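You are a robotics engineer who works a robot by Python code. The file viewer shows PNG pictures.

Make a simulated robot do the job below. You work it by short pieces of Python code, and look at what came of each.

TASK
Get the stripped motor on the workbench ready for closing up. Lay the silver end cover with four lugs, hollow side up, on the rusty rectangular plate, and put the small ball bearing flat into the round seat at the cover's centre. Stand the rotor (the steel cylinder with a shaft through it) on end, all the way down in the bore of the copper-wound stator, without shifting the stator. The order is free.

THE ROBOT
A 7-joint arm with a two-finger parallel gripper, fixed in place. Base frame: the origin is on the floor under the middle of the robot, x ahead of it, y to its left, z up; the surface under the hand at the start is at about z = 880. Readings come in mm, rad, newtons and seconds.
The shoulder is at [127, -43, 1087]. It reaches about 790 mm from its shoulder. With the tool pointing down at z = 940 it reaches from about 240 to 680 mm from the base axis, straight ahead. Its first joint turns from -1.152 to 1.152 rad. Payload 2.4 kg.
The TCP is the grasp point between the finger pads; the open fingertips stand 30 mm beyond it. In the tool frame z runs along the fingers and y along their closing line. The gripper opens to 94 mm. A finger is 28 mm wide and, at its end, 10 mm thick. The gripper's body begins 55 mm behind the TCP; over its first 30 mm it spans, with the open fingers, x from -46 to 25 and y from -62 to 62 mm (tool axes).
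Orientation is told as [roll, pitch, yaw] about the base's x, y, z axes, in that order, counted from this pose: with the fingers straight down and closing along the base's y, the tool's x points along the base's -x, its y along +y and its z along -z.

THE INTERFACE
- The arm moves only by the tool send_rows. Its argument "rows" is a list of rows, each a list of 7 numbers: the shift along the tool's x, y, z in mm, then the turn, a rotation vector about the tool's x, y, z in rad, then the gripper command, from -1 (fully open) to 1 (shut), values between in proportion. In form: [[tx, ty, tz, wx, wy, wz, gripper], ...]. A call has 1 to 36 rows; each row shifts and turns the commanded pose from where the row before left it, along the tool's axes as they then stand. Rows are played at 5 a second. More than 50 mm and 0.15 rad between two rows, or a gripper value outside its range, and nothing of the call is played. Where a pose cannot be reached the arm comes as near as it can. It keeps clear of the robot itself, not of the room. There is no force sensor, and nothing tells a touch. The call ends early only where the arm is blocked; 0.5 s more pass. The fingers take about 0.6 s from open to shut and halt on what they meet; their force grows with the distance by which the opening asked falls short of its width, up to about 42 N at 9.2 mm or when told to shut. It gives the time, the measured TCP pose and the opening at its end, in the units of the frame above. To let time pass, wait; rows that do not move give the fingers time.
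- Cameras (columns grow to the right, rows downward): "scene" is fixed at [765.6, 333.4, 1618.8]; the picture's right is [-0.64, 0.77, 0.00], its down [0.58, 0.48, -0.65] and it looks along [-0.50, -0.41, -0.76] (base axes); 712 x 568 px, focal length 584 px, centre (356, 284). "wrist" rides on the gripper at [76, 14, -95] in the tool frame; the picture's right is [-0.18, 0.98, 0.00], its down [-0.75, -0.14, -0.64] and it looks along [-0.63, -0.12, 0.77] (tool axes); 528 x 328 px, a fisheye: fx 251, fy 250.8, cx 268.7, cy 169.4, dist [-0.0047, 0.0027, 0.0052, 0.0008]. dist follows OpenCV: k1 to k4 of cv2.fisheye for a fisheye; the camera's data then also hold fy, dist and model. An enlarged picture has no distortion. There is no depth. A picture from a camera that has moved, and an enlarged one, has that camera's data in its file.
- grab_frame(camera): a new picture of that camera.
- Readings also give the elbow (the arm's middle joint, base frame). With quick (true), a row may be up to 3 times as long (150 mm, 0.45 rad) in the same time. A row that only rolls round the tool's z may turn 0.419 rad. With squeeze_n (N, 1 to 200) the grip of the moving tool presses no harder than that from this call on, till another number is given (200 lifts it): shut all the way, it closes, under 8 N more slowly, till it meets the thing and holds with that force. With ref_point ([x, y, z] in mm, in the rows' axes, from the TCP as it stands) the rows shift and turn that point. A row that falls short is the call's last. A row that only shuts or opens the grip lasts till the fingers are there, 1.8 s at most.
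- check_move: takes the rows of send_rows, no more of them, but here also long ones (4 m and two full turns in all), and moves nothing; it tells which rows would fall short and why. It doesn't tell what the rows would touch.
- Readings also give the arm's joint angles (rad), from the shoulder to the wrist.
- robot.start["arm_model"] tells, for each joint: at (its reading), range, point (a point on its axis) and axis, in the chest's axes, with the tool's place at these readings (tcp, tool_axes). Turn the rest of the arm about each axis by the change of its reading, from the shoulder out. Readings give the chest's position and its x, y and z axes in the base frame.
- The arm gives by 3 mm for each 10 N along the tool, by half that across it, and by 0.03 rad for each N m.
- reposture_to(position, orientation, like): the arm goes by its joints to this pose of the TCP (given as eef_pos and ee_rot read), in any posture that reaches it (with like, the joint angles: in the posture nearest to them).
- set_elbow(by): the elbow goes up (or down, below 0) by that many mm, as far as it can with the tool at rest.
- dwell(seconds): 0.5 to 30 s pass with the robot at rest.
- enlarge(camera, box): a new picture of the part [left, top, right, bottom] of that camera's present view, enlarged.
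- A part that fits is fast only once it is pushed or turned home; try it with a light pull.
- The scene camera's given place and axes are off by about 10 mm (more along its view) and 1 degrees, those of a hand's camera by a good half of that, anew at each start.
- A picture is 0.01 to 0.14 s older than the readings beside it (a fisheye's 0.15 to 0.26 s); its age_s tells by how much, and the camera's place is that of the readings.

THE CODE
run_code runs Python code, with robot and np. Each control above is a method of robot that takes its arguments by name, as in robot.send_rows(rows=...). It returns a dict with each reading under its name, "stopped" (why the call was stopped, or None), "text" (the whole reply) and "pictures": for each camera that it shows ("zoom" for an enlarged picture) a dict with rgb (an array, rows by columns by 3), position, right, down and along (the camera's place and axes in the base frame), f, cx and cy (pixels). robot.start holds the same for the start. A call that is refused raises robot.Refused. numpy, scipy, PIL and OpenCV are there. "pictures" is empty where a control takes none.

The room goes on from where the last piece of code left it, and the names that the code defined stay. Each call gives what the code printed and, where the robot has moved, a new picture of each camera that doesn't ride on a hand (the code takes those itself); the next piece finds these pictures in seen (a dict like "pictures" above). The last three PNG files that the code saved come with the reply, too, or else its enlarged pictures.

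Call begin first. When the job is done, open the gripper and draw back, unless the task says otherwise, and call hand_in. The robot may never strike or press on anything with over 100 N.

Request:
begin()

```text
The code runs in /workdir/runs/start0.
time: 0.0
eef_pos: [388.4, 97.5, 1126.2]
ee_rot: [0.0, -0.001, -0.001]
grip_width: 94.1
joint angles: [0.326, -0.819, 0.049, 1.944, 0.0, 1.148, 0.492]
elbow: [164.6, -24.0, 1410.9]
chest position: [0.0, -0.2, 1119.8]
chest axes: [[1.0, 0.0004, 0.0], [-0.0004, 1.0, 0.0], [0.0, 0.0, 1.0]]
at 0 s; pictures: scene
```

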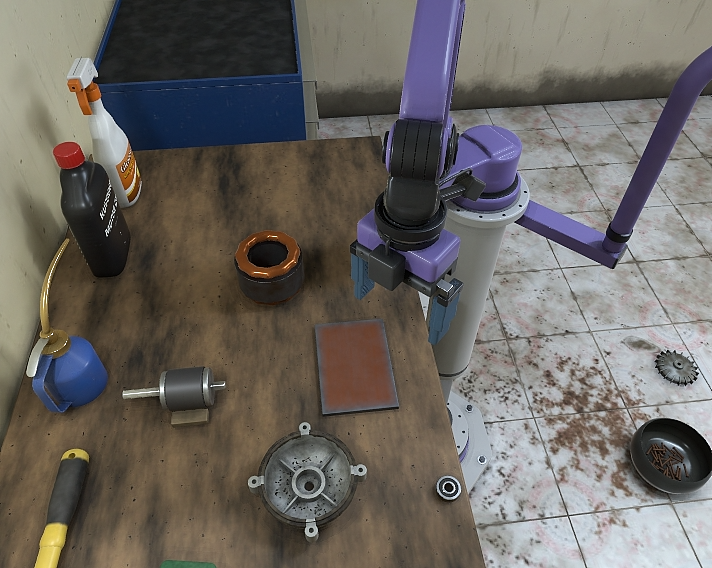

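```python
from PIL import Image
import cv2, json
print({k:(v if k!='pictures' else None) for k,v in robot.start.items()})
p=robot.start['pictures']['scene']
print({k:v for k,v in p.items() if k!='rgb'})
w=robot.grab_frame(camera='wrist')
print({k:v for k,v in w['pictures']['wrist'].items() if k!='rgb'})
Image.fromarray(w['pictures']['wrist']['rgb']).resize((1056,656),Image.LANCZOS).save('w.png')
z=robot.enlarge(camera='scene',box=[230,400,480,560])
Image.fromarray(z['pictures']['zoom']['rgb']).save('z1.png')
z=robot.enlarge(camera='scene',box=[110,215,350,435])
Image.fromarray(z['pictures']['zoom']['rgb']).save('z2.png')
print({k:v for k,v in z['pictures']['zoom'].items() if k!='rgb'})
```

```text
{'stopped': None, 'text': 'time: 0.0\neef_pos: [388.4, 97.5, 1126.2]\nee_rot: [0.0, -0.001, -0.001]\ngrip_width: 94.1\njoint angles: [0.326, -0.819, 0.049, 1.944, 0.0, 1.148, 0.492]\nelbow: [164.6, -24.0, 1410.9]\nchest position: [0.0, -0.2, 1119.8]\nchest axes: [[1.0, 0.0004, 0.0], [-0.0004, 1.0, 0.0], [0.0, 0.0, 1.0]]', 'time': 0.0, 'eef_pos': [388.4, 97.5, 1126.2], 'ee_rot': [0.0, -0.001, -0.001], 'grip_width': 94.1, 'joint angles': [0.326, -0.819, 0.049, 1.944, 0.0, 1.148, 0.492], 'elbow': [164.6, -24.0, 1410.9], 'chest position': [0.0, -0.2, 1119.8], 'chest axes': [[1.0, 0.0004, 0.0], [-0.0004, 1.0, 0.0], [0.0, 0.0, 1.0]], 'pictures': None, 'arm_model': {'at': [0.3269, -0.81873, 0.04817, 1.94465, 0.0, 1.1486, 0.49148], 'range': [[-1.11701, 1.11701], [-2.25147, 2.25147], [-1.46608, 2.05949], [0.03491, 2.56563], [-2.86234, 2.86234], [-2.00713, 2.00713], [-3.00197, 3.00197]], 'point': [[0.0, 0.0, -113.0], [126.9, -43.0, -33.0], [126.9, -43.0, 0.0], [162.6, -23.9, 289.6], [241.3, 18.3, 278.5], [388.3, 97.0, 203.6], [388.3, 97.0, 140.6]], 'axis': [[0.0, 0.0, -1.0], [0.0, 0.0,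 -1.0], [-0.4723, 0.8814, 0.0], [-0.4723, 0.8814, 0.0], [0.804, 0.4308, -0.4097], [-0.4723, 0.8814, -0.0001], [0.0, -0.0001, -1.0]], 'slides': [False, False, False, False, False, False, False], 'tcp': [388.3, 97.0, 5.6], 'tool_axes': [[-1.0, -0.0004, 0.0], [-0.0004, 1.0, -0.0001], [0.0, -0.0001, -1.0]]}}
{'position': array([ 765.6,  333.4, 1618.8]), 'right': array([-0.6352,  0.7723,  0.    ]), 'down': array([ 0.585 ,  0.4812, -0.6528]), 'along': array([-0.5042, -0.4147, -0.7575]), 'f': 583.8, 'cx': 356.0, 'cy': 284.0, 'age_s': 0.016}
{'position': array([ 311. ,  110.9, 1219.7]), 'right': array([1.839e-01, 9.830e-01, 6.000e-04]), 'down': array([ 0.7537, -0.1414,  0.6418]), 'along': array([ 0.6309, -0.1175, -0.7669]), 'f': 251.0, 'cx': 268.7, 'cy': 169.4, 'fy': 250.8, 'dist': array([-0.0047,  0.0027,  0.0052,  0.0008]), 'model': 'fisheye', 'age_s': 0.182}
{'position': array([ 765.6,  333.4, 1618.8]), 'right': array([-0.6352,  0.7723,  0.    ]), 'down': array([ 0.585 ,  0.4812, -0.6528]), 'along': array([-0.5042, -0.4147, -0.7575]), 'f': 1507.4, 'cx': 681.3, 'cy': 178.1, 'age_s': 0.016}
at 0 s; pictures: w.png, z1.png, z2.png
```

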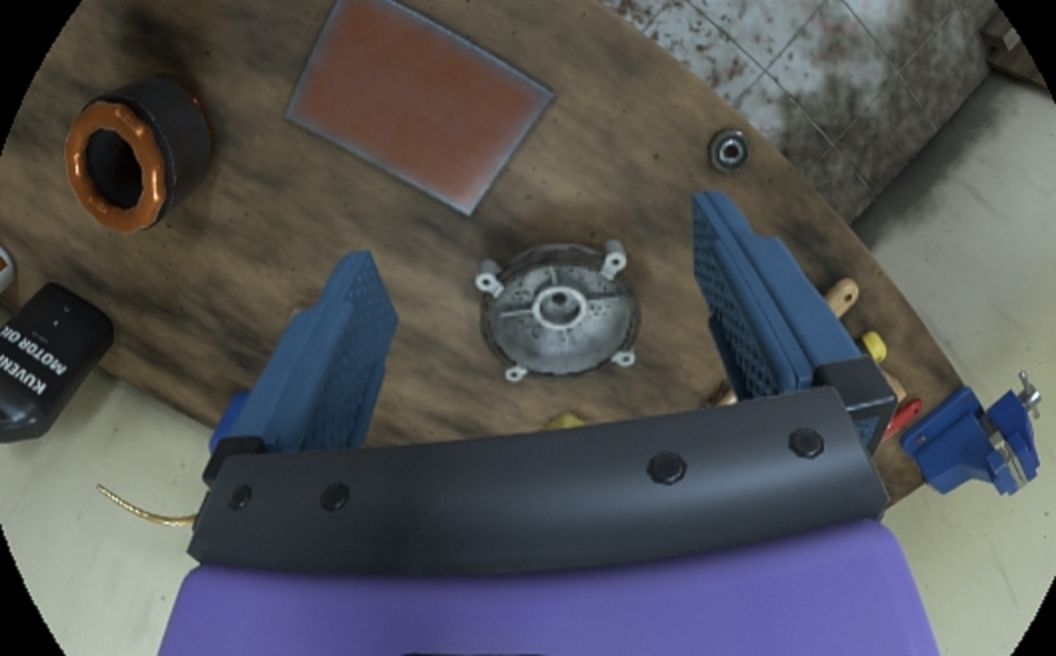

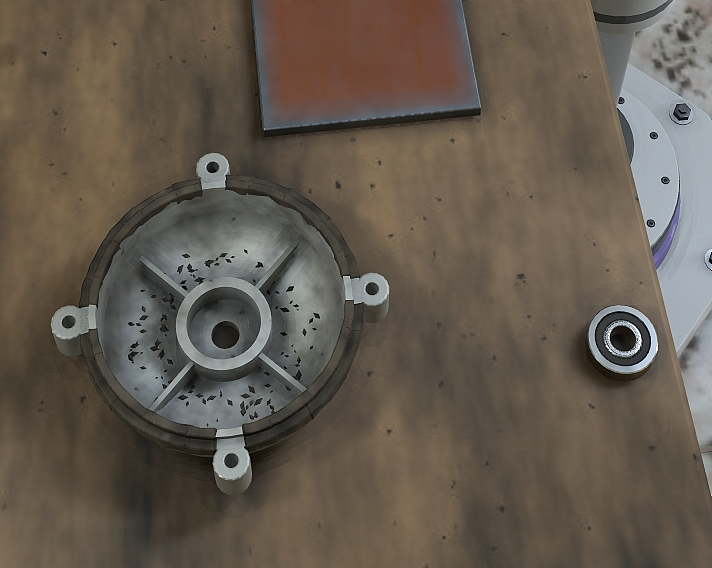

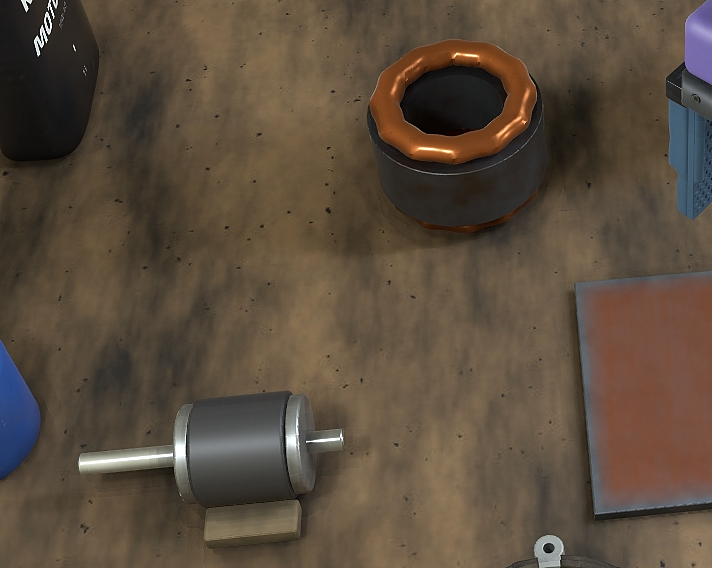

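```python
from scipy.spatial.transform import Rotation as Rot
def ray(p,u,v):
    x=(u-p['cx'])/p['f']; y=(v-p['cy'])/p.get('fy',p['f'])
    if p.get('model')=='fisheye':
        td=np.hypot(x,y); k=p['dist']; t=td
        for _ in range(20):
            t=td/(1+k[0]*t**2+k[1]*t**4+k[2]*t**6+k[3]*t**8)
        s=np.sin(t)/max(td,1e-9)
        d=x*s*p['right']+y*s*p['down']+np.cos(t)*p['along']
    else:
        d=x*p['right']+y*p['down']+p['along']
    return d/np.linalg.norm(d)
def bp(p,u,v,z):
    d=ray(p,u,v); o=np.array(p['position']); return o+d*(z-o[2])/d[2]
def proj(p,P):
    q=np.array(P,float)-p['position']; x,y,z=q@p['right'],q@p['down'],q@p['along']
    if p.get('model')=='fisheye':
        r=np.hypot(x,y); t=np.arctan2(r,z); k=p['dist']
        td=t*(1+k[0]*t**2+k[1]*t**4+k[2]*t**6+k[3]*t**8)
        return np.array([p['cx']+p['f']*td*x/r,p['cy']+p['fy']*td*y/r])
    return np.array([p['cx']+p['f']*x/z,p['cy']+p['f']*y/z])
def tri(obs):
    A=np.zeros((3,3));b=np.zeros(3)
    for p,u,v in obs:
        d=ray(p,u,v);M=np.eye(3)-np.outer(d,d);A+=M;b+=M@p['position']
    X=np.linalg.solve(A,b)
    return X,[np.round(proj(p,X)-[u,v],1) for p,u,v in obs]
def zoom(cam,box,name):
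    z=robot.enlarge(camera=cam,box=box)['pictures']['zoom']
    Image.fromarray(z['rgb']).save(name); return z
np.set_printoptions(precision=1,suppress=True)
S0=p; W0=w['pictures']['wrist']
Zc=zoom('scene',[235,415,385,550],'z1.png')
Zr=zoom('scene',[115,345,240,440],'z2.png')
Zs=zoom('scene',[210,220,330,315],'z3.png')
for n,(u,v) in dict(pl1=(315,324),pl2=(384,319),pl3=(399,405),pl4=(322,413),bear=(449,488),cov=(308,484),stat=(268,254),rotL=(123,394),rotR=(226,385)).items():
    print(n,bp(S0,u,v,880),bp(S0,u,v,910))
for n,a,b in [('pl1',(315.5,324),(339/2,-5/2)),('pl3',(399,405),(553/2,96/2)),('pl4',(322,413),(470/2,213/2)),('pl1',(315.5,324),(287/2,117/2)),('bear',(449,487),(731/2,151/2)),('cov',(308.5,482),(560/2,309/2))]:
    print(n,tri([(S0,*a),(W0,*b)]))
```

```text
pl1 [379.3 -68.1 880. ] [394.9 -51.8 910. ]
pl2 [302.3   9.9 880. ] [321.1  23.  910. ]
pl3 [410.  119.8 880. ] [424.4 128.5 910. ]
pl4 [488.7  43.9 880. ] [500.   55.7 910. ]
bear [465.  240.8 880. ] [477.2 244.6 910. ]
cov [576.2  97.4 880. ] [583.9 107.  910. ]
stat [ 318.1 -233.8  880. ] [ 336.3 -210.8  910. ]
rotL [ 647.7 -197.1  880. ] [ 652.5 -175.6  910. ]
rotR [543.6 -93.9 880. ] [552.6 -76.5 910. ]
pl1 (array([ 276.6, -121.5,  700.9]), [array([19.5,  8.7]), array([-15.8,  12.6])])
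pl3 (array([392.6, 108.4, 843.2]), [array([-0.6, -0.2]), array([ 0.5, -0.3])])
pl4 (array([475.6,  26.7, 844.3]), [array([-1.7, -1.2]), array([ 1.7, -0.9])])
pl1 (array([355.3, -97.2, 838.6]), [array([-2.5, -2.9]), array([ 3.6, -1.5])])
bear (array([452.2, 238. , 853.3]), [array([1.1, 0.1]), array([-0.8,  0.5])])
cov (array([570.8,  86.8, 865.3]), [array([-3. , -1.8]), array([ 2.3, -1.2])])
at 0 s; pictures: z1.png, z2.png, z3.png
```

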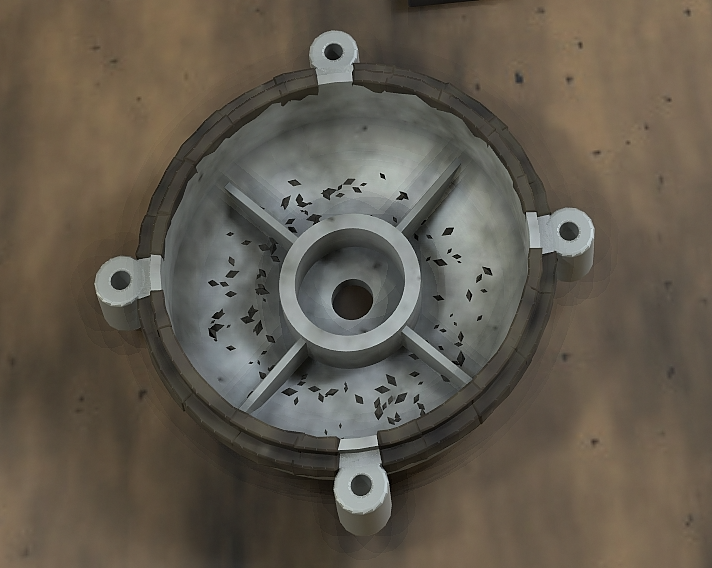

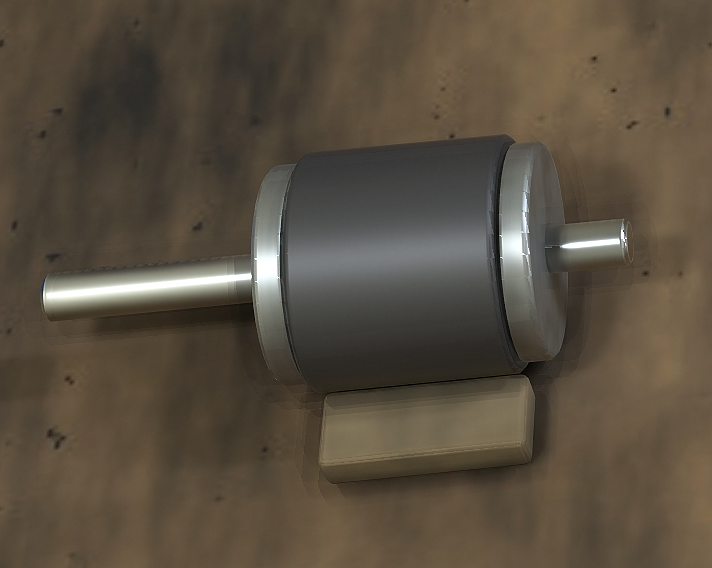

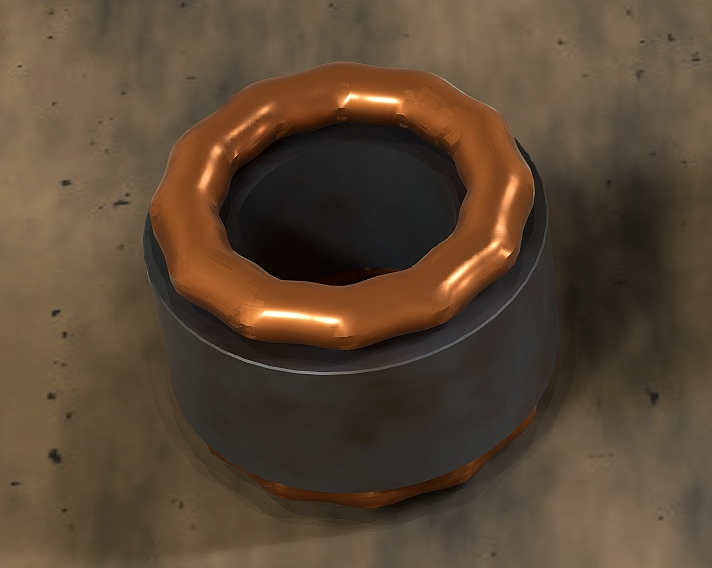

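```python
R0=np.diag([-1.,1,-1])
def Rm(rpy): return Rot.from_euler('xyz',rpy).as_matrix()@R0
def rpy_of(R): return Rot.from_matrix(R@R0.T).as_euler('xyz')
def Ryaw(deg): return Rm([0,0,np.radians(deg)])
ST={'r':robot.start,'g':-1.0}
def cur(): 
    r=ST['r']; return np.array(r['eef_pos'],float),Rm(r['ee_rot'])
def mkrows(p0,Ra,p1,Rb,g,step=30,astep=0.12,n=None):
    p1=np.array(p1,float)
    rv=Rot.from_matrix(Ra.T@Rb).as_rotvec()
    if n is None: n=int(max(1,np.ceil(np.linalg.norm(p1-p0)/step),np.ceil(np.linalg.norm(rv)/astep)))
    rows=[];R=Ra.copy()
    for i in range(n):
        d=R.T@((p1-p0)/n); rows.append([*map(float,d),*map(float,rv/n),float(g)])
        R=R@Rot.from_rotvec(rv/n).as_matrix()
    return rows
def send(rows,**kw):
    for i in range(0,len(rows),36):
        r=robot.send_rows(rows=rows[i:i+36],**kw); ST['r']=r; ST['g']=rows[min(i+35,len(rows)-1)][6]
        if r['stopped']: print('STOPPED',r['stopped']); break
    return r
def show():
    r=ST['r']; print('t',r['time'],'pos',r['eef_pos'],'rot',r['ee_rot'],'w',r['grip_width'],'q',r['joint angles'])
def move(p1,Rb=None,g=None,step=30,astep=0.12,quiet=False,**kw):
    p0,Ra=cur()
    if Rb is None: Rb=Ra
    if g is None: g=ST['g']
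    r=send(mkrows(p0,Ra,p1,Rb,g,step,astep),**kw)
    if not quiet: show()
    return r
def shift(d,g=None,step=10,**kw):
    p0,Ra=cur()
    return move(p0+np.array(d,float),Ra,g,step,**kw)
def grip(g,n=1,**kw):
    r=send([[0,0,0,0,0,0,float(g)]]*n,**kw); show(); return r
def gw(wmm): return float(np.clip(1-2*wmm/94.,-1,1))
def check(p1,Rb):
    p0,Ra=cur()
    return robot.check_move(rows=mkrows(p0,Ra,p1,Rb,ST['g'],n=12))['text']
VIEWS=[]
def wshot(name=None,scale=2):
    r=robot.grab_frame(camera='wrist'); P=r['pictures']['wrist']
    P['tp'],P['tR']=cur(); P['cam']='wrist'
    if name: Image.fromarray(P['rgb']).resize((528*scale,328*scale),Image.LANCZOS).save(name)
    return P
def wzoom(box,name=None):
    r=robot.enlarge(camera='wrist',box=[int(b) for b in box]); P=r['pictures']['zoom']
    P['tp'],P['tR']=cur(); P['cam']='wrist'
    if name: Image.fromarray(P['rgb']).save(name)
    return P
a=wzoom([130,0,400,200],'a.png')
print({k:v for k,v in a.items() if k!='rgb'},a['rgb'].shape)
VIEWS.append(a)
move([450,100,1080],Ryaw(0))
b=wshot('b.png')
b=wzoom([130,0,400,200],'c.png');VIEWS.append(b)
```

```text
{'position': array([ 311. ,  110.9, 1219.7]), 'right': array([0.2, 1. , 0. ]), 'down': array([ 0.8, -0.1,  0.6]), 'along': array([ 0.6, -0.1, -0.8]), 'f': 362.4, 'cx': 273.1, 'cy': 406.0, 'age_s': 0.182, 'tp': array([ 388.4,   97.5, 1126.2]), 'tR': array([[-1.,  0.,  0.],
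       [ 0.,  1., -0.],
       [-0., -0., -1.]]), 'cam': 'wrist'} (528, 528, 3)
t 1.1 pos [450.5, 100.1, 1080.2] rot [0.0, 0.001, -0.001] w 94.1 q [0.321, -0.735, 0.288, 1.815, 0.0, 1.04, 0.414]
at 1 s; pictures: scene, a.png, b.png, c.png
```

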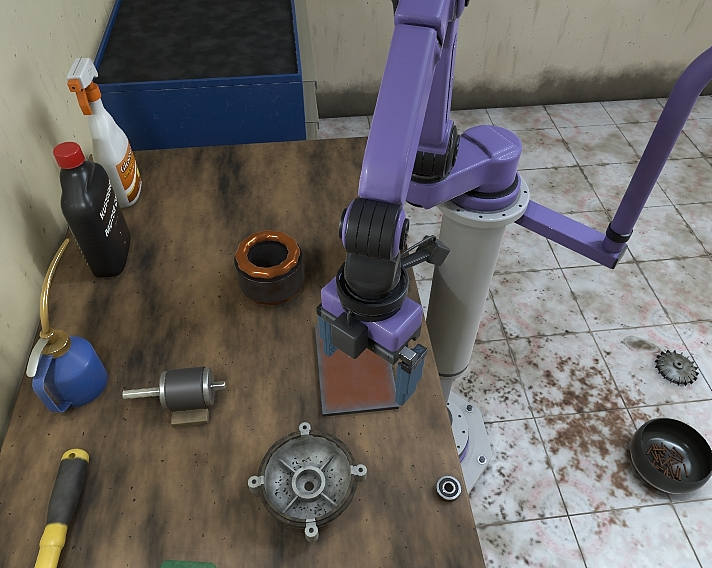

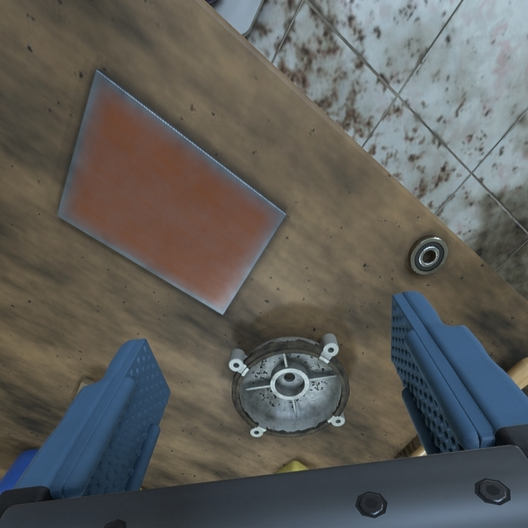

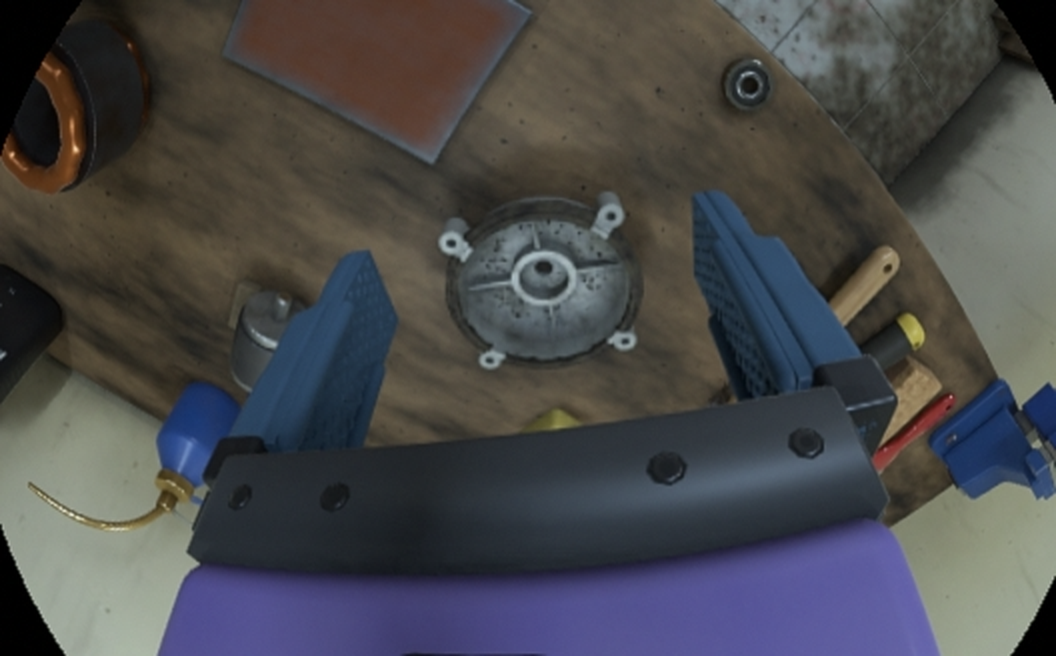

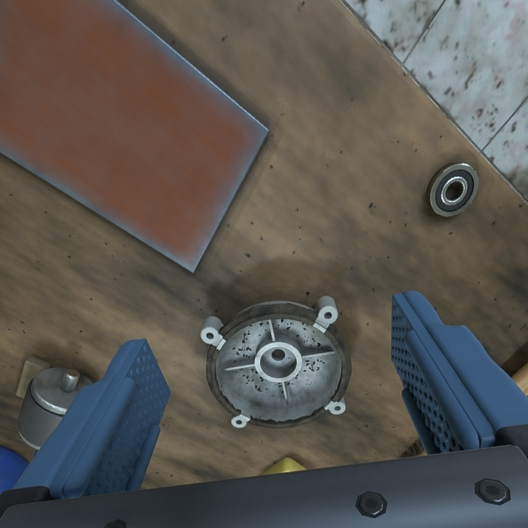

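```python
FISH=[]
poses=[([400,0,1080],[0,0,-0.6]),([470,-100,1080],[0,0,-0.8]),([520,-60,1080],[0,0.3,0]),([500,60,1060],[0,0.45,0.5]),([430,160,1060],[0,0.3,0.3]),([420,100,1060],[0,0,0.9]),([470,180,1060],[0,0,-0.9]),([380,50,1100],[0,0.4,-0.2])]
def Rloc(yaw,pitch): # tilt about own y then yaw
    return Rot.from_euler('z',yaw).as_matrix()@Rot.from_euler('y',pitch).as_matrix()@R0
ims=[]
for P_,(r_,p_,y_) in poses:
    move(P_,Rloc(y_,p_*0.8),step=40,astep=0.14)
    robot.dwell(seconds=0.5)
    f=wshot(); FISH.append(f)
    v=wzoom([130,0,400,200]); VIEWS.append(v); ims.append(v['rgb'])
Image.fromarray(np.vstack([np.hstack(ims[:4]),np.hstack(ims[4:])])).save('a.png')
```

```text
t 2.6 pos [398.4, -1.1, 1077.6] rot [0.0, 0.0, -0.597] w 94.1 q [0.447, -0.648, 0.075, 2.107, 0.0, 0.962, 0.798]
t 4.4 pos [470.2, -98.8, 1080.2] rot [-0.003, 0.004, -0.794] w 94.1 q [0.545, -0.461, 0.304, 1.792, 0.0, 1.051, 0.712]
t 6.4 pos [521.6, -61.4, 1081.0] rot [0.0, 0.236, 0.0] w 94.1 q [0.461, -0.457, 0.606, 1.33, -0.002, 1.443, -0.002]
t 8.2 pos [498.4, 59.6, 1059.9] rot [-0.004, 0.358, 0.493] w 94.1 q [0.346, -0.654, 0.661, 1.339, -0.066, 1.492, -0.168]
t 9.9 pos [431.5, 161.4, 1060.5] rot [0.002, 0.241, 0.301] w 94.1 q [0.26, -0.801, 0.487, 1.607, 0.063, 1.281, 0.215]
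t 11.7 pos [419.7, 99.8, 1059.8] rot [-0.001, 0.001, 0.905] w 94.1 q [0.457, -0.946, 0.279, 1.911, -0.002, 0.953, -0.417]
t 15.1 pos [470.9, 178.5, 1061.8] rot [-0.007, 0.002, -0.914] w 94.1 q [0.162, -0.696, 0.445, 1.653, 0.003, 1.049, 1.445]
t 17.2 pos [379.3, 50.0, 1099.2] rot [0.011, 0.314, -0.194] w 94.1 q [0.456, -0.749, 0.209, 1.887, 0.159, 1.323, 0.426]
at 18 s; pictures: scene
```

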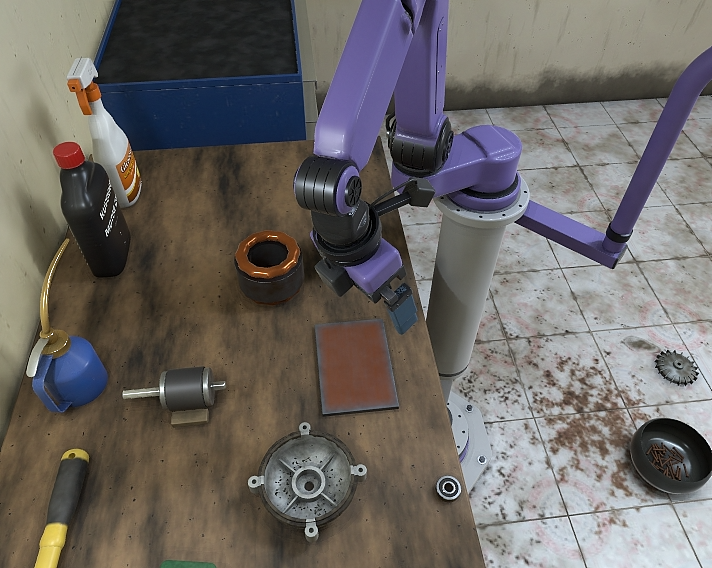

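View /workdir/runs/start0/a.png

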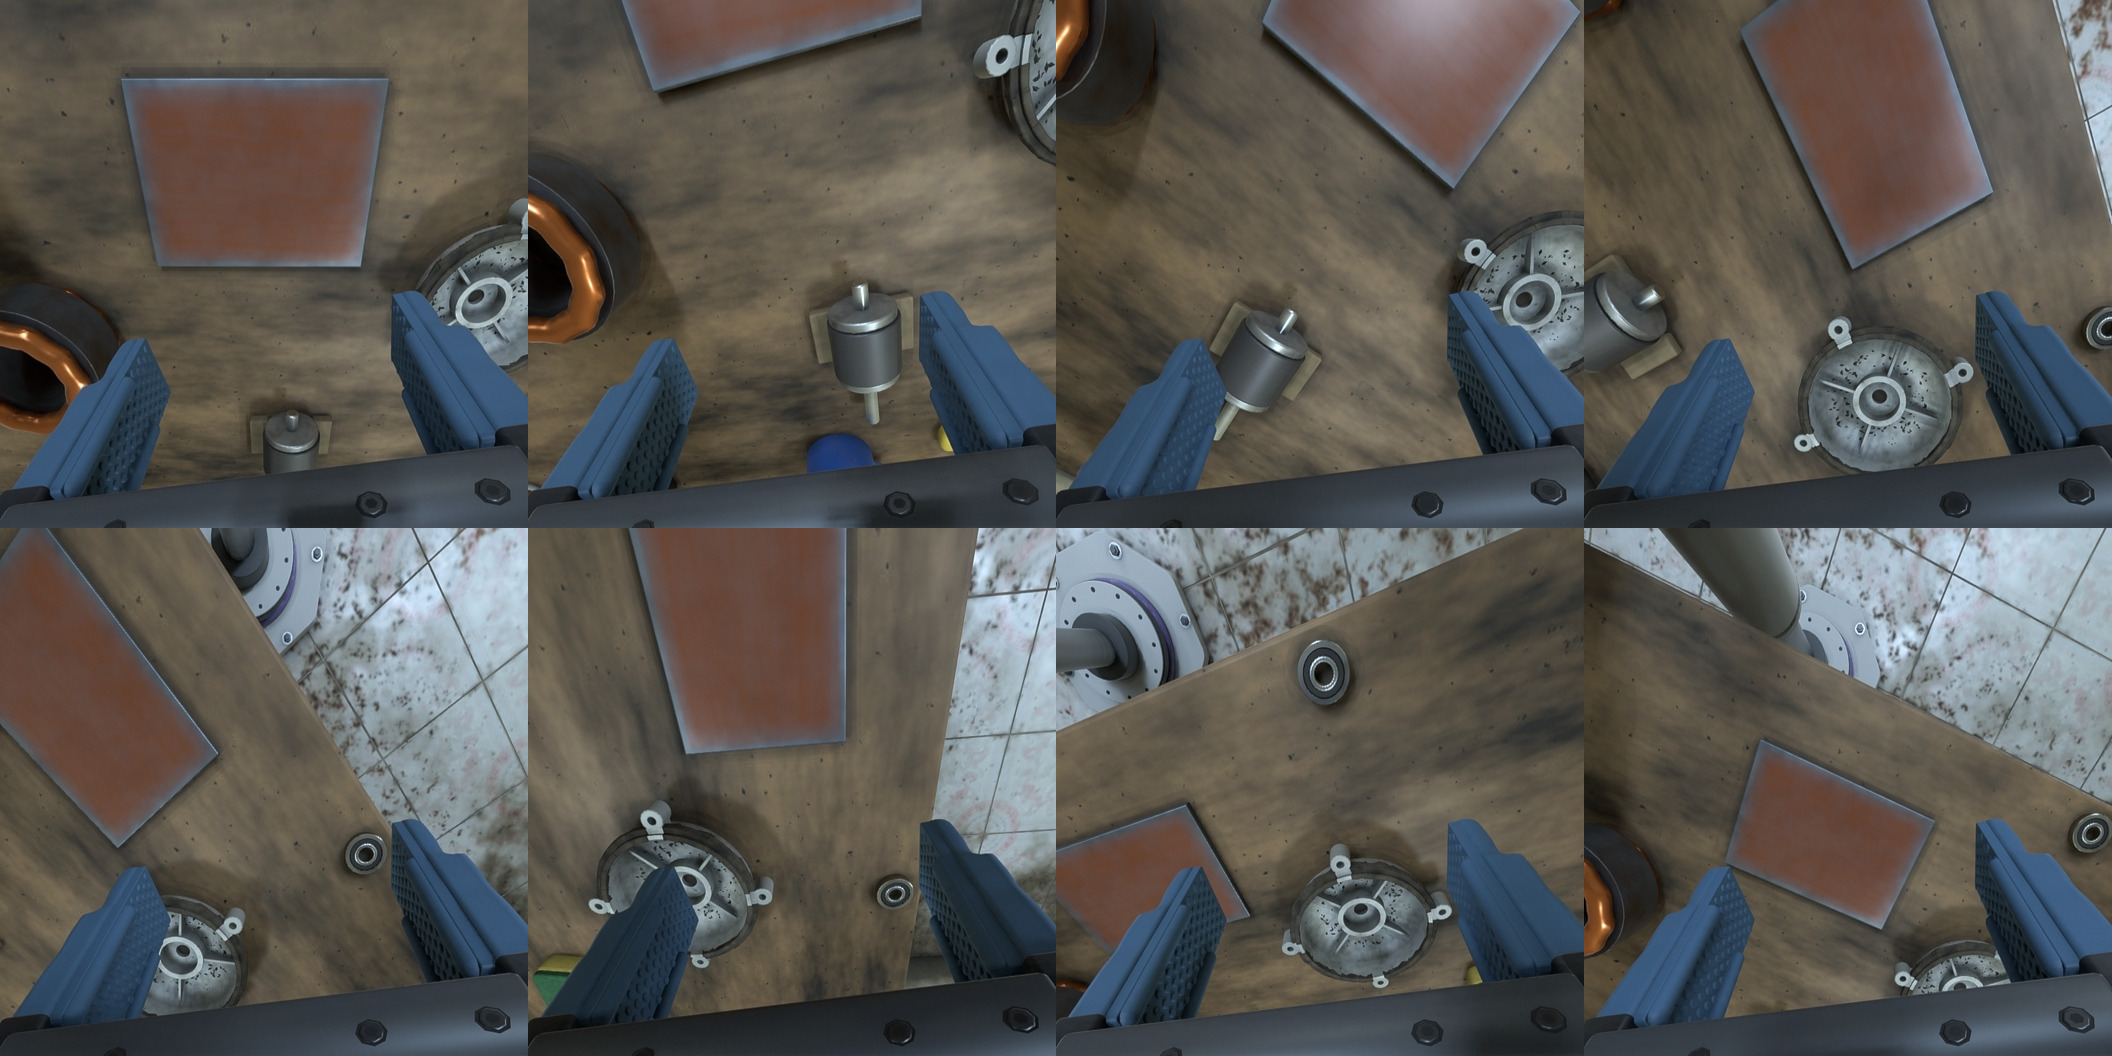

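```python
from scipy.optimize import least_squares
S0['cam']='scene'
SZ=[]
for box in ([110,215,350,435],[230,300,480,560],[100,380,330,565]):
    z=robot.enlarge(camera='scene',box=box)['pictures']['zoom']; z['cam']='scene'; SZ.append(z)
CAL={'wrist':np.zeros(6),'scene':np.zeros(6)}
def cal(P,c=None):
    c=CAL[P['cam']] if c is None else c
    A=np.stack([P['right'],P['down'],P['along']],1)
    U,_,Vt=np.linalg.svd(A);A=U@Vt
    Q=dict(P); Q['position']=np.array(P['position'])+A@c[:3]
    B=A@Rot.from_rotvec(c[3:]).as_matrix()
    Q['right'],Q['down'],Q['along']=B.T
    return Q
def projN(p,X):
    q=X-p['position']; x,y,z=q@p['right'],q@p['down'],q@p['along']
    if p.get('model')=='fisheye':
        r=np.hypot(x,y); t=np.arctan2(r,z); k=p['dist']
        td=t*(1+k[0]*t**2+k[1]*t**4+k[2]*t**6+k[3]*t**8)
        return np.stack([p['cx']+p['f']*td*x/r,p['cy']+p['fy']*td*y/r],-1)
    z=np.maximum(z,1e-3)
    return np.stack([p['cx']+p['f']*x/z,p['cy']+p['f']*y/z],-1)
def bpN(p,uv,z):
    d=((uv[:,0:1]-p['cx'])/p['f'])*p['right']+((uv[:,1:2]-p['cy'])/p['f'])*p['down']+p['along']
    return p['position']+d*((z-p['position'][2])/d[:,2:3])
def ortho(p,z,x0,x1,y0,y1,res,img=None):
    xs=np.arange(x0,x1,res);ys=np.arange(y0,y1,res)
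    X=np.stack([*np.meshgrid(xs,ys,indexing='ij'),np.full((len(xs),len(ys)),float(z))],-1)
    uv=projN(p,X).astype(np.float32)
    return cv2.remap(p['rgb'] if img is None else img,uv[...,0],uv[...,1],cv2.INTER_CUBIC if img is None else cv2.INTER_NEAREST)
def woodmask(p):
    im=cv2.GaussianBlur(p['rgb'],(0,0),2.5).astype(float); r,g,b=im[...,0],im[...,1],im[...,2]
    m=((r>b+2)&(r<g*1.33)&(g>b)).astype(np.uint8)
    return m
ALL=VIEWS+SZ
X0,X1,Y0,Y1,RES=200,760,-320,330,0.7
def match_all(zt,srch):
    O=[];M=[]
    for v in ALL:
        c=cal(v); o=ortho(c,zt,X0,X1,Y0,Y1,RES); g=cv2.cvtColor(o,cv2.COLOR_RGB2GRAY).astype(np.float32)
        g=np.log(g+10); g=cv2.GaussianBlur(g,(0,0),1.2)-cv2.GaussianBlur(g,(0,0),6)
        O.append(g); M.append(cv2.erode(ortho(c,zt,X0,X1,Y0,Y1,RES,woodmask(v)),np.ones((9,9),np.uint8)))
    out=[];h=24
    for i in range(len(ALL)):
        for j in range(i+1,len(ALL)):
            if ALL[i]['cam']=='scene': continue
            for a in range(h+srch,O[0].shape[0]-h-srch,40):
                for b in range(h+srch,O[0].shape[1]-h-srch,40):
                    if M[i][a-h:a+h,b-h:b+h].mean()<0.999 or M[j][a-h:a+h,b-h:b+h].mean()<0.999: continue
                    r=cv2.matchTemplate(O[j][a-h-srch:a+h+srch+1,b-h-srch:b+h+srch+1],O[i][a-h:a+h+1,b-h:b+h+1],cv2.TM_CCOEFF_NORMED)
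                    _,mx,_,(lx,ly)=cv2.minMaxLoc(r)
                    if mx<0.7 or min(lx,ly)<1 or max(lx,ly)>=2*srch: continue
                    dx=0.5*(r[ly,lx-1]-r[ly,lx+1])/(r[ly,lx-1]-2*mx+r[ly,lx+1]); dy=0.5*(r[ly-1,lx]-r[ly+1,lx])/(r[ly-1,lx]-2*mx+r[ly+1,lx])
                    Pi=np.array([X0+a*RES,Y0+b*RES,zt]); Pj=Pi+RES*np.array([ly+dy-srch,lx+dx-srch,0])
                    out.append((i,j,*projN(cal(ALL[i]),Pi),*projN(cal(ALL[j]),Pj)))
    return np.array(out)
def fit(Mt,zt):
    def res(x):
        C=[cal(v,x[:6] if v['cam']=='wrist' else x[6:12]) for v in ALL]
        A=np.zeros((len(Mt),3));B=A.copy()
        for k in range(len(ALL)):
            m=Mt[:,0]==k; A[m]=bpN(C[k],Mt[m,2:4],x[12])
            m=Mt[:,1]==k; B[m]=bpN(C[k],Mt[m,4:6],x[12])
        return np.r_[(A-B)[:,:2].ravel(),x[:3]/6,x[3:6]/0.01,x[6:9]/10,x[9:12]/0.017]
    s=least_squares(res,np.r_[CAL['wrist'],CAL['scene'],zt],loss='soft_l1',f_scale=0.5,x_scale=[1,1,1,.003,.003,.003]*2+[1])
    r=res(s.x)[:-12]; print(len(Mt),'med',np.median(abs(r)),'p90',np.percentile(abs(r),90))
    CAL['wrist']=s.x[:6];CAL['scene']=s.x[6:12]
    print(np.round(s.x[[0,1,2,6,7,8,12]],1),np.degrees(s.x[[3,4,5,9,10,11]]).round(2).tolist())
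    return s.x[12]
zt=850
for sr in (45,20,6):
    Mt=match_all(zt,sr); zt=fit(Mt,zt)
print([(k,int(((Mt[:,0]==k)|(Mt[:,1]==k)).sum())) for k in range(len(ALL))])
```

```text
1557 med 0.603510783072565 p90 1.6108704118872625
[  2.5   3.6  -4.1  -2.2 -23.6   2.9 882.3] [-0.01, -0.24, -0.2, 0.44, 0.79, 0.47]
1260 med 0.576124324526976 p90 1.5170482997787669
[  2.7   4.   -4.3  -1.8 -23.7   2.7 882.6] [0.04, -0.25, -0.21, 0.44, 0.77, 0.48]
1251 med 0.5548936727548224 p90 1.522787007716235
[  2.7   4.1  -4.3  -1.8 -23.5   2.6 882.5] [0.04, -0.25, -0.24, 0.45, 0.76, 0.46]
[(0, 278), (1, 183), (2, 271), (3, 252), (4, 282), (5, 195), (6, 133), (7, 158), (8, 143), (9, 86), (10, 174), (11, 244), (12, 103)]
at 18 s; pictures: 046_zoom.png, 047_zoom.png, 048_zoom.png
```

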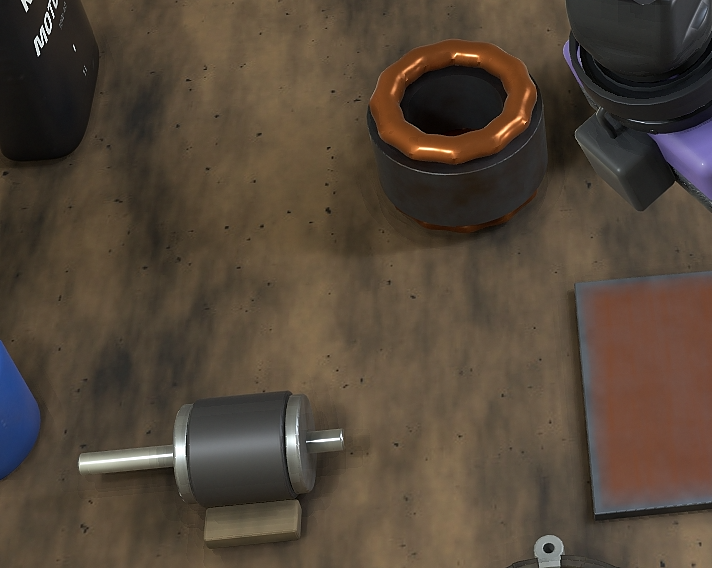

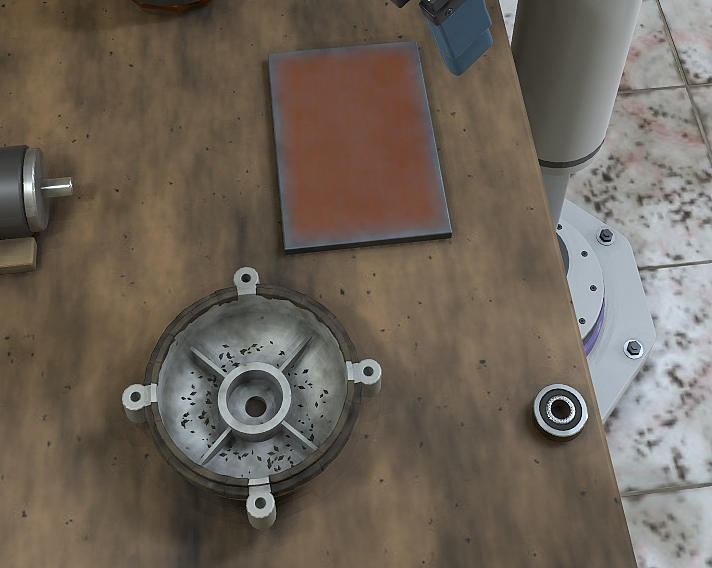

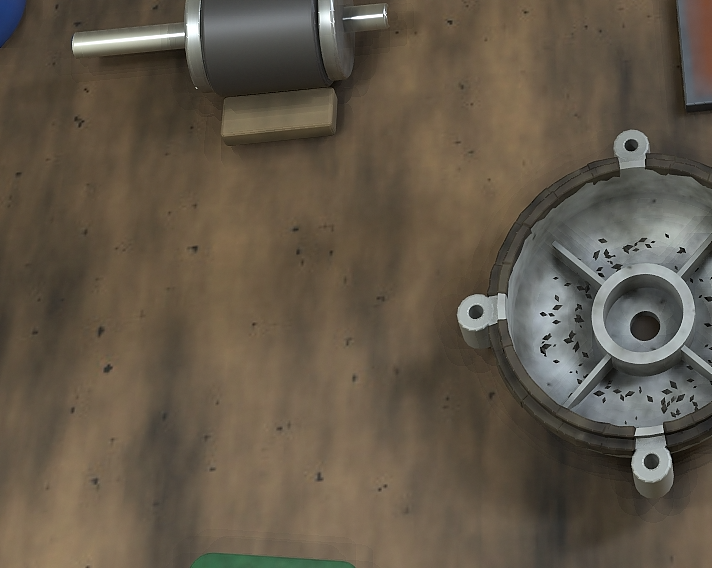

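```python
np.set_printoptions(precision=2,suppress=True)
def fit2(Mt,zt,sp=0.4,sr=0.002,freef=False):
    wi=[k for k,v in enumerate(ALL) if v['cam']=='wrist']
    def cams(x):
        C=[]
        for k,v in enumerate(ALL):
            if v['cam']=='wrist':
                j=wi.index(k); c=cal(v,x[:6]+x[15+6*j:21+6*j]); c['f']=c['f']*(1+x[13])
            else: c=cal(v,x[6:12]); c['f']=c['f']*(1+x[14])
            C.append(c)
        return C
    def res(x):
        C=cams(x)
        A=np.zeros((len(Mt),3));B=A.copy()
        for k in range(len(ALL)):
            m=Mt[:,0]==k; A[m]=bpN(C[k],Mt[m,2:4],x[12])
            m=Mt[:,1]==k; B[m]=bpN(C[k],Mt[m,4:6],x[12])
        sc=300/(1182-x[12])
        e=x[15:].reshape(-1,6)
        return np.r_[sc*(A-B)[:,:2].ravel()/0.5,x[:3]/6,x[3:6]/0.01,x[6:9]/10,x[9:12]/0.017,x[13:15]/(0.02 if freef else 1e-5),(e[:,:3]/sp).ravel(),(e[:,3:]/sr).ravel()]
    x0=np.r_[CAL['wrist'],CAL['scene'],zt,0,0,np.zeros(6*len(wi))]
    s=least_squares(res,x0,loss='soft_l1',f_scale=1.5,x_scale=[1,1,1,.003,.003,.003]*2+[1,.003,.003]+[1,1,1,.003,.003,.003]*len(wi))
    r=res(s.x)[:2*len(Mt)]*.5; print(len(Mt),'med',np.median(abs(r)),'p90',np.percentile(abs(r),90))
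    print(np.round(s.x[[0,1,2,6,7,8,12]],1),np.degrees(s.x[[3,4,5,9,10,11]]).round(2).tolist(),s.x[13:15]*100)
    e=s.x[15:].reshape(-1,6); print(np.c_[e[:,:3],np.degrees(e[:,3:])])
    return s.x,cams(s.x)
x,C=fit2(Mt,zt)
x2,C2=fit2(Mt,zt,freef=True)
print([ (v['position'].tolist(),v['along'].tolist()) for v in ALL[2:4]])
```

```text
1251 med 0.06719555611092991 p90 0.2017783026558398
[  2.6   3.8  -0.8  -5.1 -22.6   6.9 879.9] [0.3, -0.34, 0.02, 0.36, 1.0, 0.59] [ 0. -0.]
[[-0.03  1.    0.03 -0.03  0.04 -0.03]
 [ 0.2  -0.57 -1.29  0.08  0.03  0.  ]
 [ 0.3  -0.05  0.43  0.04  0.04  0.06]
 [-0.3  -1.14  0.87  0.1  -0.02  0.01]
 [-0.17 -0.25  0.71 -0.07 -0.02 -0.03]
 [ 0.39  0.78 -0.66  0.04 -0.   -0.04]
 [ 0.12  0.39 -0.06 -0.17 -0.02 -0.05]
 [-0.24 -0.27 -0.2   0.02 -0.02  0.06]
 [ 0.04  0.52 -0.83 -0.1  -0.03  0.07]
 [-0.26 -0.23  0.52  0.05 -0.03 -0.05]]
1251 med 0.06931642810553293 p90 0.19944250510276565
[  2.7   3.7  -1.2  -6.1 -22.3  11.2 879.9] [0.3, -0.38, 0.01, 0.39, 1.06, 0.57] [ 0.19 -0.52]
[[ 0.02  1.02 -0.03 -0.02  0.03 -0.03]
 [ 0.2  -0.56 -1.23  0.09  0.02  0.  ]
 [ 0.32 -0.06  0.4   0.02  0.05  0.06]
 [-0.3  -1.03  0.89  0.1  -0.01 -0.  ]
 [-0.14 -0.19  0.73 -0.06 -0.03 -0.04]
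 [ 0.34  0.68 -0.71  0.03  0.01 -0.04]
 [ 0.09  0.36 -0.   -0.16 -0.02 -0.05]
 [-0.25 -0.28 -0.19  0.04 -0.01  0.07]
 [ 0.    0.47 -0.6  -0.13 -0.03  0.07]
 [-0.24 -0.23  0.4   0.05 -0.03 -0.04]]
[([342.9, 53.0, 1173.2], [0.4556, -0.4532, -0.7662]), ([427.6, -34.4, 1176.1], [0.3555, -0.536, -0.7657])]
at 18 s; pictures: none, as the robot has not moved
```

```python
CAL['wrist']=x[:6].copy();CAL['scene']=x[6:12].copy()
for z_ in (Zc,Zr,Zs): z_['cam']='scene'
cZc,cZr,cZs=cal(Zc),cal(Zr),cal(Zs)
def T(name,obs):
    X,r=tri(obs); print(name,X,r); return X
# montage coords -> view idx 2..9
def m(k,u,v): return (C[2+k],u-528*(k%4),v-528*(k//4))
T('lugTop',[(cZc,333,51),m(1,1001,55),m(2,1475,251),m(3,1838,329),m(5,651,820),(C[1],211,334)])
T('lugRight',[(cZc,569,231),m(3,1962,372),m(4,232,925),m(5,762,897),m(6,1340,864),(C[1],328,314)])
T('lugLeft',[(cZc,120,280),m(3,1803,443),m(5,598,906),m(6,1289,948),(C[1],240,422)])
T('lugBot',[(cZc,361,485),m(5,701,962),m(6,1442,912),(C[1],336,408)])
T('hubtop',[(cZc,350,282),m(3,1879,403),m(6,1361,916),(C[1],278,363)])
T('hole',[(cZc,352,299),m(3,1879,396),(C[1],278,354)])
T('bearing',[(C[11],561,409),m(4,366,853),m(5,896,893),m(6,1323,673),(C[1],455,190)])
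T('pl1',[(C[11],269,54),m(0,156,266),m(1,655,90),m(2,1262,21),m(3,1741,32),(C[0],59,215)])
T('pl2',[(C[11],417,42),m(0,122,78),(C[0],97,70),m(7,1761,740)])
T('pl3',[(C[11],452,232),m(0,388,78),(C[0],286,214),m(7,1934,820),m(3,1992,191)])
T('pl4',[(C[11],284,249),m(0,360,266),(C[0],223,314),m(7,1882,928),m(3,1853,268)])
T('rotShort',[(cZr,627,241),m(1,860,289),m(2,1291,315),m(3,1656,292)])
T('rotLong',[(cZr,46,297),m(1,873,420)])
```

```text
lugTop [503.64  37.85 917.  ] [array([0.5, 1.1]), array([-0.4,  0.1]), array([ 0.1, -0.1]), array([0.3, 0.2]), array([1. , 0.1]), array([-1.2,  0.7])]
lugRight [503.68 132.39 917.39] [array([-0.2, -0.2]), array([0.3, 0.2]), array([0.6, 0.3]), array([ 0.2, -0.7]), array([-0.3,  0.1]), array([-0.3,  0.7])]
lugLeft [568.23  41.05 934.6 ] [array([ 73.1, -94. ]), array([ 10.3, -24.1]), array([10.4, -9.5]), array([66.5, 35.2]), array([ -7.6, -13.1])]
lugBot [598.28 132.28 917.77] [array([-0.3, -1. ]), array([-1. , -0.3]), array([-0.1, -0.2]), array([ 1.1, -0.1])]
hubtop [551.45  85.37 898.21] [array([-0.5,  0.8]), array([ 0.2, -1.2]), array([0.8, 1.2]), array([ 0.5, -0.5])]
hole [551.04  84.97 884.24] [array([-0.1,  0.2]), array([ 0.2, -0.1]), array([-0.1,  0.1])]
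bearing [441.08 228.64 888.99] [array([ 0.2, -0. ]), array([0.1, 0.4]), array([-0.4,  0.6]), array([-0.4, -1. ]), array([-1. , -0.5])]
pl1 [350.03 -79.33 887.29] [array([-0.5,  0.3]), array([ 2.2, -1.3]), array([-1.5, -0.2]), array([0.4, 1. ]), array([-0.7, -1.5]), array([-1.3,  0. ])]
pl2 [273.6   -2.43 887.17] [array([-0.7, -0.4]), array([-0. ,  0.2]), array([0.7, 0. ]), array([ 0.1, -0.5])]
pl3 [384.64 108.99 886.75] [array([-0.2, -0.2]), array([-0.3, -0. ]), array([-0.4, -0.6]), array([0.1, 0.5]), array([0.7, 0.5])]
pl4 [462.05  32.45 887.  ] [array([1.5, 0.4]), array([ 0.3, -0.6]), array([-0.3,  0. ]), array([-0.8,  0.6]), array([-0.3,  0.5])]
rotShort [523.54 -98.51 910.69] [array([-9.3, -1.6]), array([ 0.2, -2.5]), array([ 0.6, -2.1]), array([-1.1,  1.2])]
rotLong [ 621.58 -197.27  908.39] [array([0.6, 0.5]), array([-0.1,  0.2])]
at 18 s; pictures: none, as the robot has not moved
```

```python
def circ(c,r,n=90,ax=(0,0,1)):
    ax=np.array(ax,float);ax/=np.linalg.norm(ax)
    u=np.cross(ax,[0.3,0.5,0.81]);u/=np.linalg.norm(u);v=np.cross(ax,u)
    t=np.linspace(0,2*np.pi,n,endpoint=False)
    return np.array(c,float)+r*(np.cos(t)[:,None]*u+np.sin(t)[:,None]*v)
def draw(P,sets,name=None,scale=1,crop=None):
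    im=cv2.resize(P['rgb'],None,fx=scale,fy=scale,interpolation=cv2.INTER_CUBIC).copy()
    cols=[(255,0,0),(0,255,0),(0,160,255),(255,255,0),(255,0,255),(0,255,255)]
    for i,s in enumerate(sets):
        for u,v in projN(P,np.atleast_2d(s)):
            if abs(u)<5000 and abs(v)<5000: cv2.circle(im,(int(round(((u+.5)*scale-.5)*16)),int(round(((v+.5)*scale-.5)*16))),14,cols[i%6],-1,cv2.LINE_AA,4)
    if crop: im=im[crop[1]*scale:crop[3]*scale,crop[0]*scale:crop[2]*scale]
    if name: Image.fromarray(im).save(name)
    return im
def fitc(P,pts,z):
    X=np.array([bp(P,u,v,z) for u,v in pts])[:,:2]
    s=least_squares(lambda a:np.linalg.norm(X-a[:2],axis=1)-a[2],[*X.mean(0),20]); return s.x,np.abs(s.fun).max().round(2)
for z in (898,900,902):
    print(z,'hub outer',fitc(cZc,[(280,283),(421,283),(350,214),(350,351)],z),'inner',fitc(cZc,[(295,283),(405,283),(350,228),(350,336)],z))
print('bear',fitc(C[11],[(534,409),(588,409),(561,384),(561,435)],889))
for z in (905,910,915): print(z,'rim',fitc(cZc,[(360,64),(250,93),(160,185),(480,108),(535,180),(200,392),(500,392),(280,440)],z))
for z in (935,940,945,950,955): print(z,'stator core top',fitc(cZs,[(144,240),(170,308),(240,360),(325,374),(420,358),(500,308),(545,235),(540,175)],z))
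move([500,85,1000],Rloc(0,0.3))
r=robot.dwell(seconds=0.5);ST['r']=r
wshot('a.png')
Wc1=wzoom([200,70,340,190],'b.png')
```

```text
898 hub outer (array([550.8 ,  85.23,  21.41]), np.float64(0.03)) inner (array([550.9 ,  85.11,  16.8 ]), np.float64(0.06))
900 hub outer (array([551.35,  85.87,  21.36]), np.float64(0.03)) inner (array([551.45,  85.75,  16.75]), np.float64(0.06))
902 hub outer (array([551.9,  86.5,  21.3]), np.float64(0.03)) inner (array([552.  ,  86.38,  16.7 ]), np.float64(0.06))
bear (array([441.26, 228.61,  15.69]), np.float64(0.28))
905 rim (array([545.23,  80.29,  61.18]), np.float64(2.4))
910 rim (array([546.66,  81.91,  60.76]), np.float64(2.38))
915 rim (array([548.09,  83.54,  60.34]), np.float64(2.36))
935 stator core top (array([ 318.7 , -204.71,   55.33]), np.float64(0.66))
940 stator core top (array([ 321.82, -200.96,   54.93]), np.float64(0.65))
945 stator core top (array([ 324.95, -197.2 ,   54.53]), np.float64(0.65))
950 stator core top (array([ 328.08, -193.45,   54.13]), np.float64(0.64))
955 stator core top (array([ 331.2 , -189.7 ,   53.73]), np.float64(0.64))
t 19.2 pos [502.0, 84.5, 997.5] rot [-0.009, 0.307, -0.001] w 94.1 q [0.314, -0.604, 0.738, 1.436, 0.08, 1.264, 0.251]
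at 20 s; pictures: scene, a.png, b.png
```

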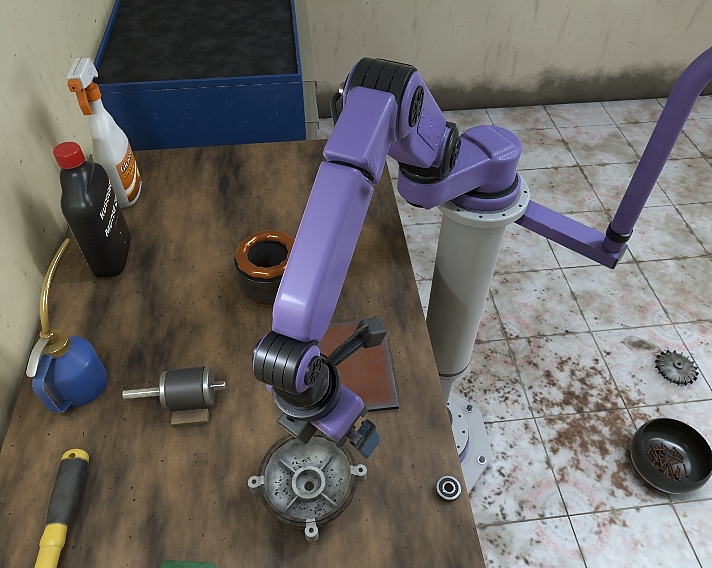

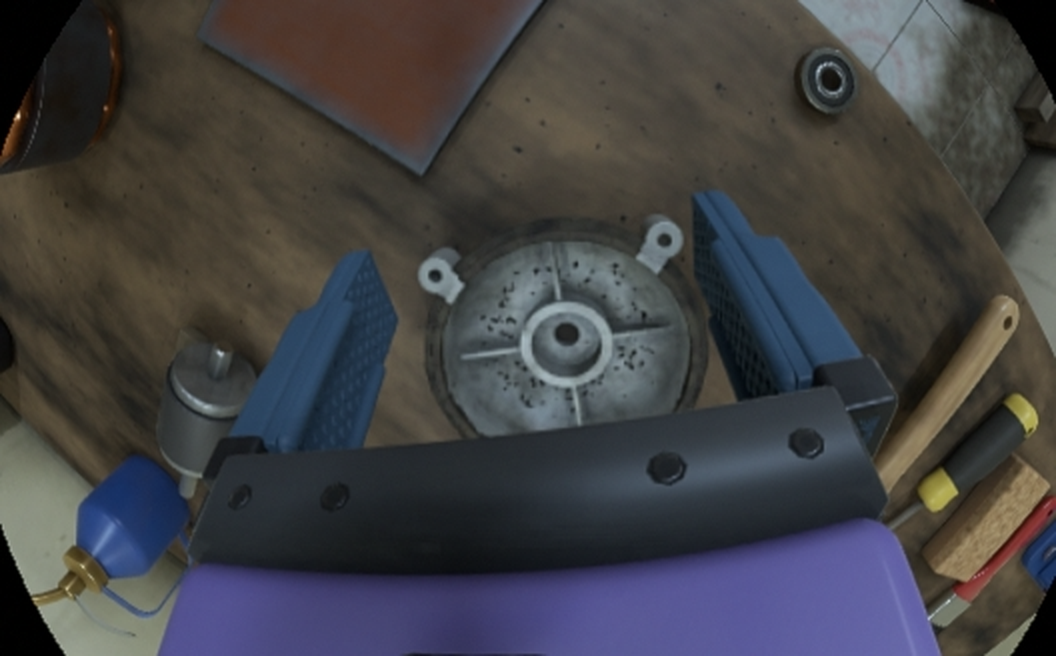

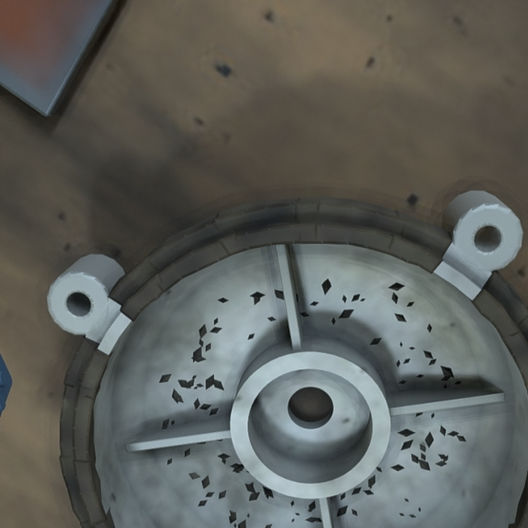

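```python
def settle(t=0.5):
    ST['r']=robot.dwell(seconds=t)
def goto(p1,Rb,g=None,step=30,astep=0.12,it=2,**kw):
    move(p1,Rb,g,step,astep,quiet=True,**kw)
    for i in range(it):
        p0,Ra=cur()
        if np.linalg.norm(p0-p1)<0.5 and np.linalg.norm(Rot.from_matrix(Ra.T@Rb).as_rotvec())<0.004: break
        move(p1,Rb,g,step,astep,quiet=True,**kw)
    show()
def szoom(X,half,name=None):
    u,v=proj(cal(S0),X); hw=half*1.25
    u=np.clip(u,hw,712-hw);v=np.clip(v,half,568-half)
    P=robot.enlarge(camera='scene',box=[int(u-hw),int(v-half),int(u+hw),int(v+half)])['pictures']['zoom']; P['cam']='scene'
    if name: Image.fromarray(P['rgb']).save(name)
    return cal(P)
def wz(X,half,name=None):
    f=cal(wshot()); u,v=proj(f,X)
    u=np.clip(u,half,528-half);v=np.clip(v,half,328-half)
    return cal(wzoom([u-half,v-half,u+half,v+half],name))
def tl(pts):
    p0,Ra=cur(); return p0+np.atleast_2d(pts)@Ra.T
def fingers(wd=None):
    wd=ST['r']['grip_width'] if wd is None else wd
    L=[]
    for s in (-1,1):
        for xx in np.linspace(-14,14,8): L.append([xx,s*wd/2,30])
        for zz in np.linspace(-20,30,11): L+= [[14,s*wd/2,zz],[-14,s*wd/2,zz]]
    return tl(L)
goto([551,85,985],Ryaw(45),g=gw(56))
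settle()
A=szoom([551,85,960],70); draw(A,[fingers()],'a.png')
B=wz(tl([0,0,30])[0],100); draw(B,[fingers(),circ([551,85.1,898],21.4)],'b.png',2)
```

```text
t 22.7 pos [552.0, 84.9, 985.4] rot [0.0, 0.001, 0.781] w 55.8 q [0.438, -0.756, 0.749, 1.431, -0.002, 0.963, -0.461]
at 23 s; pictures: scene, a.png, b.png
```

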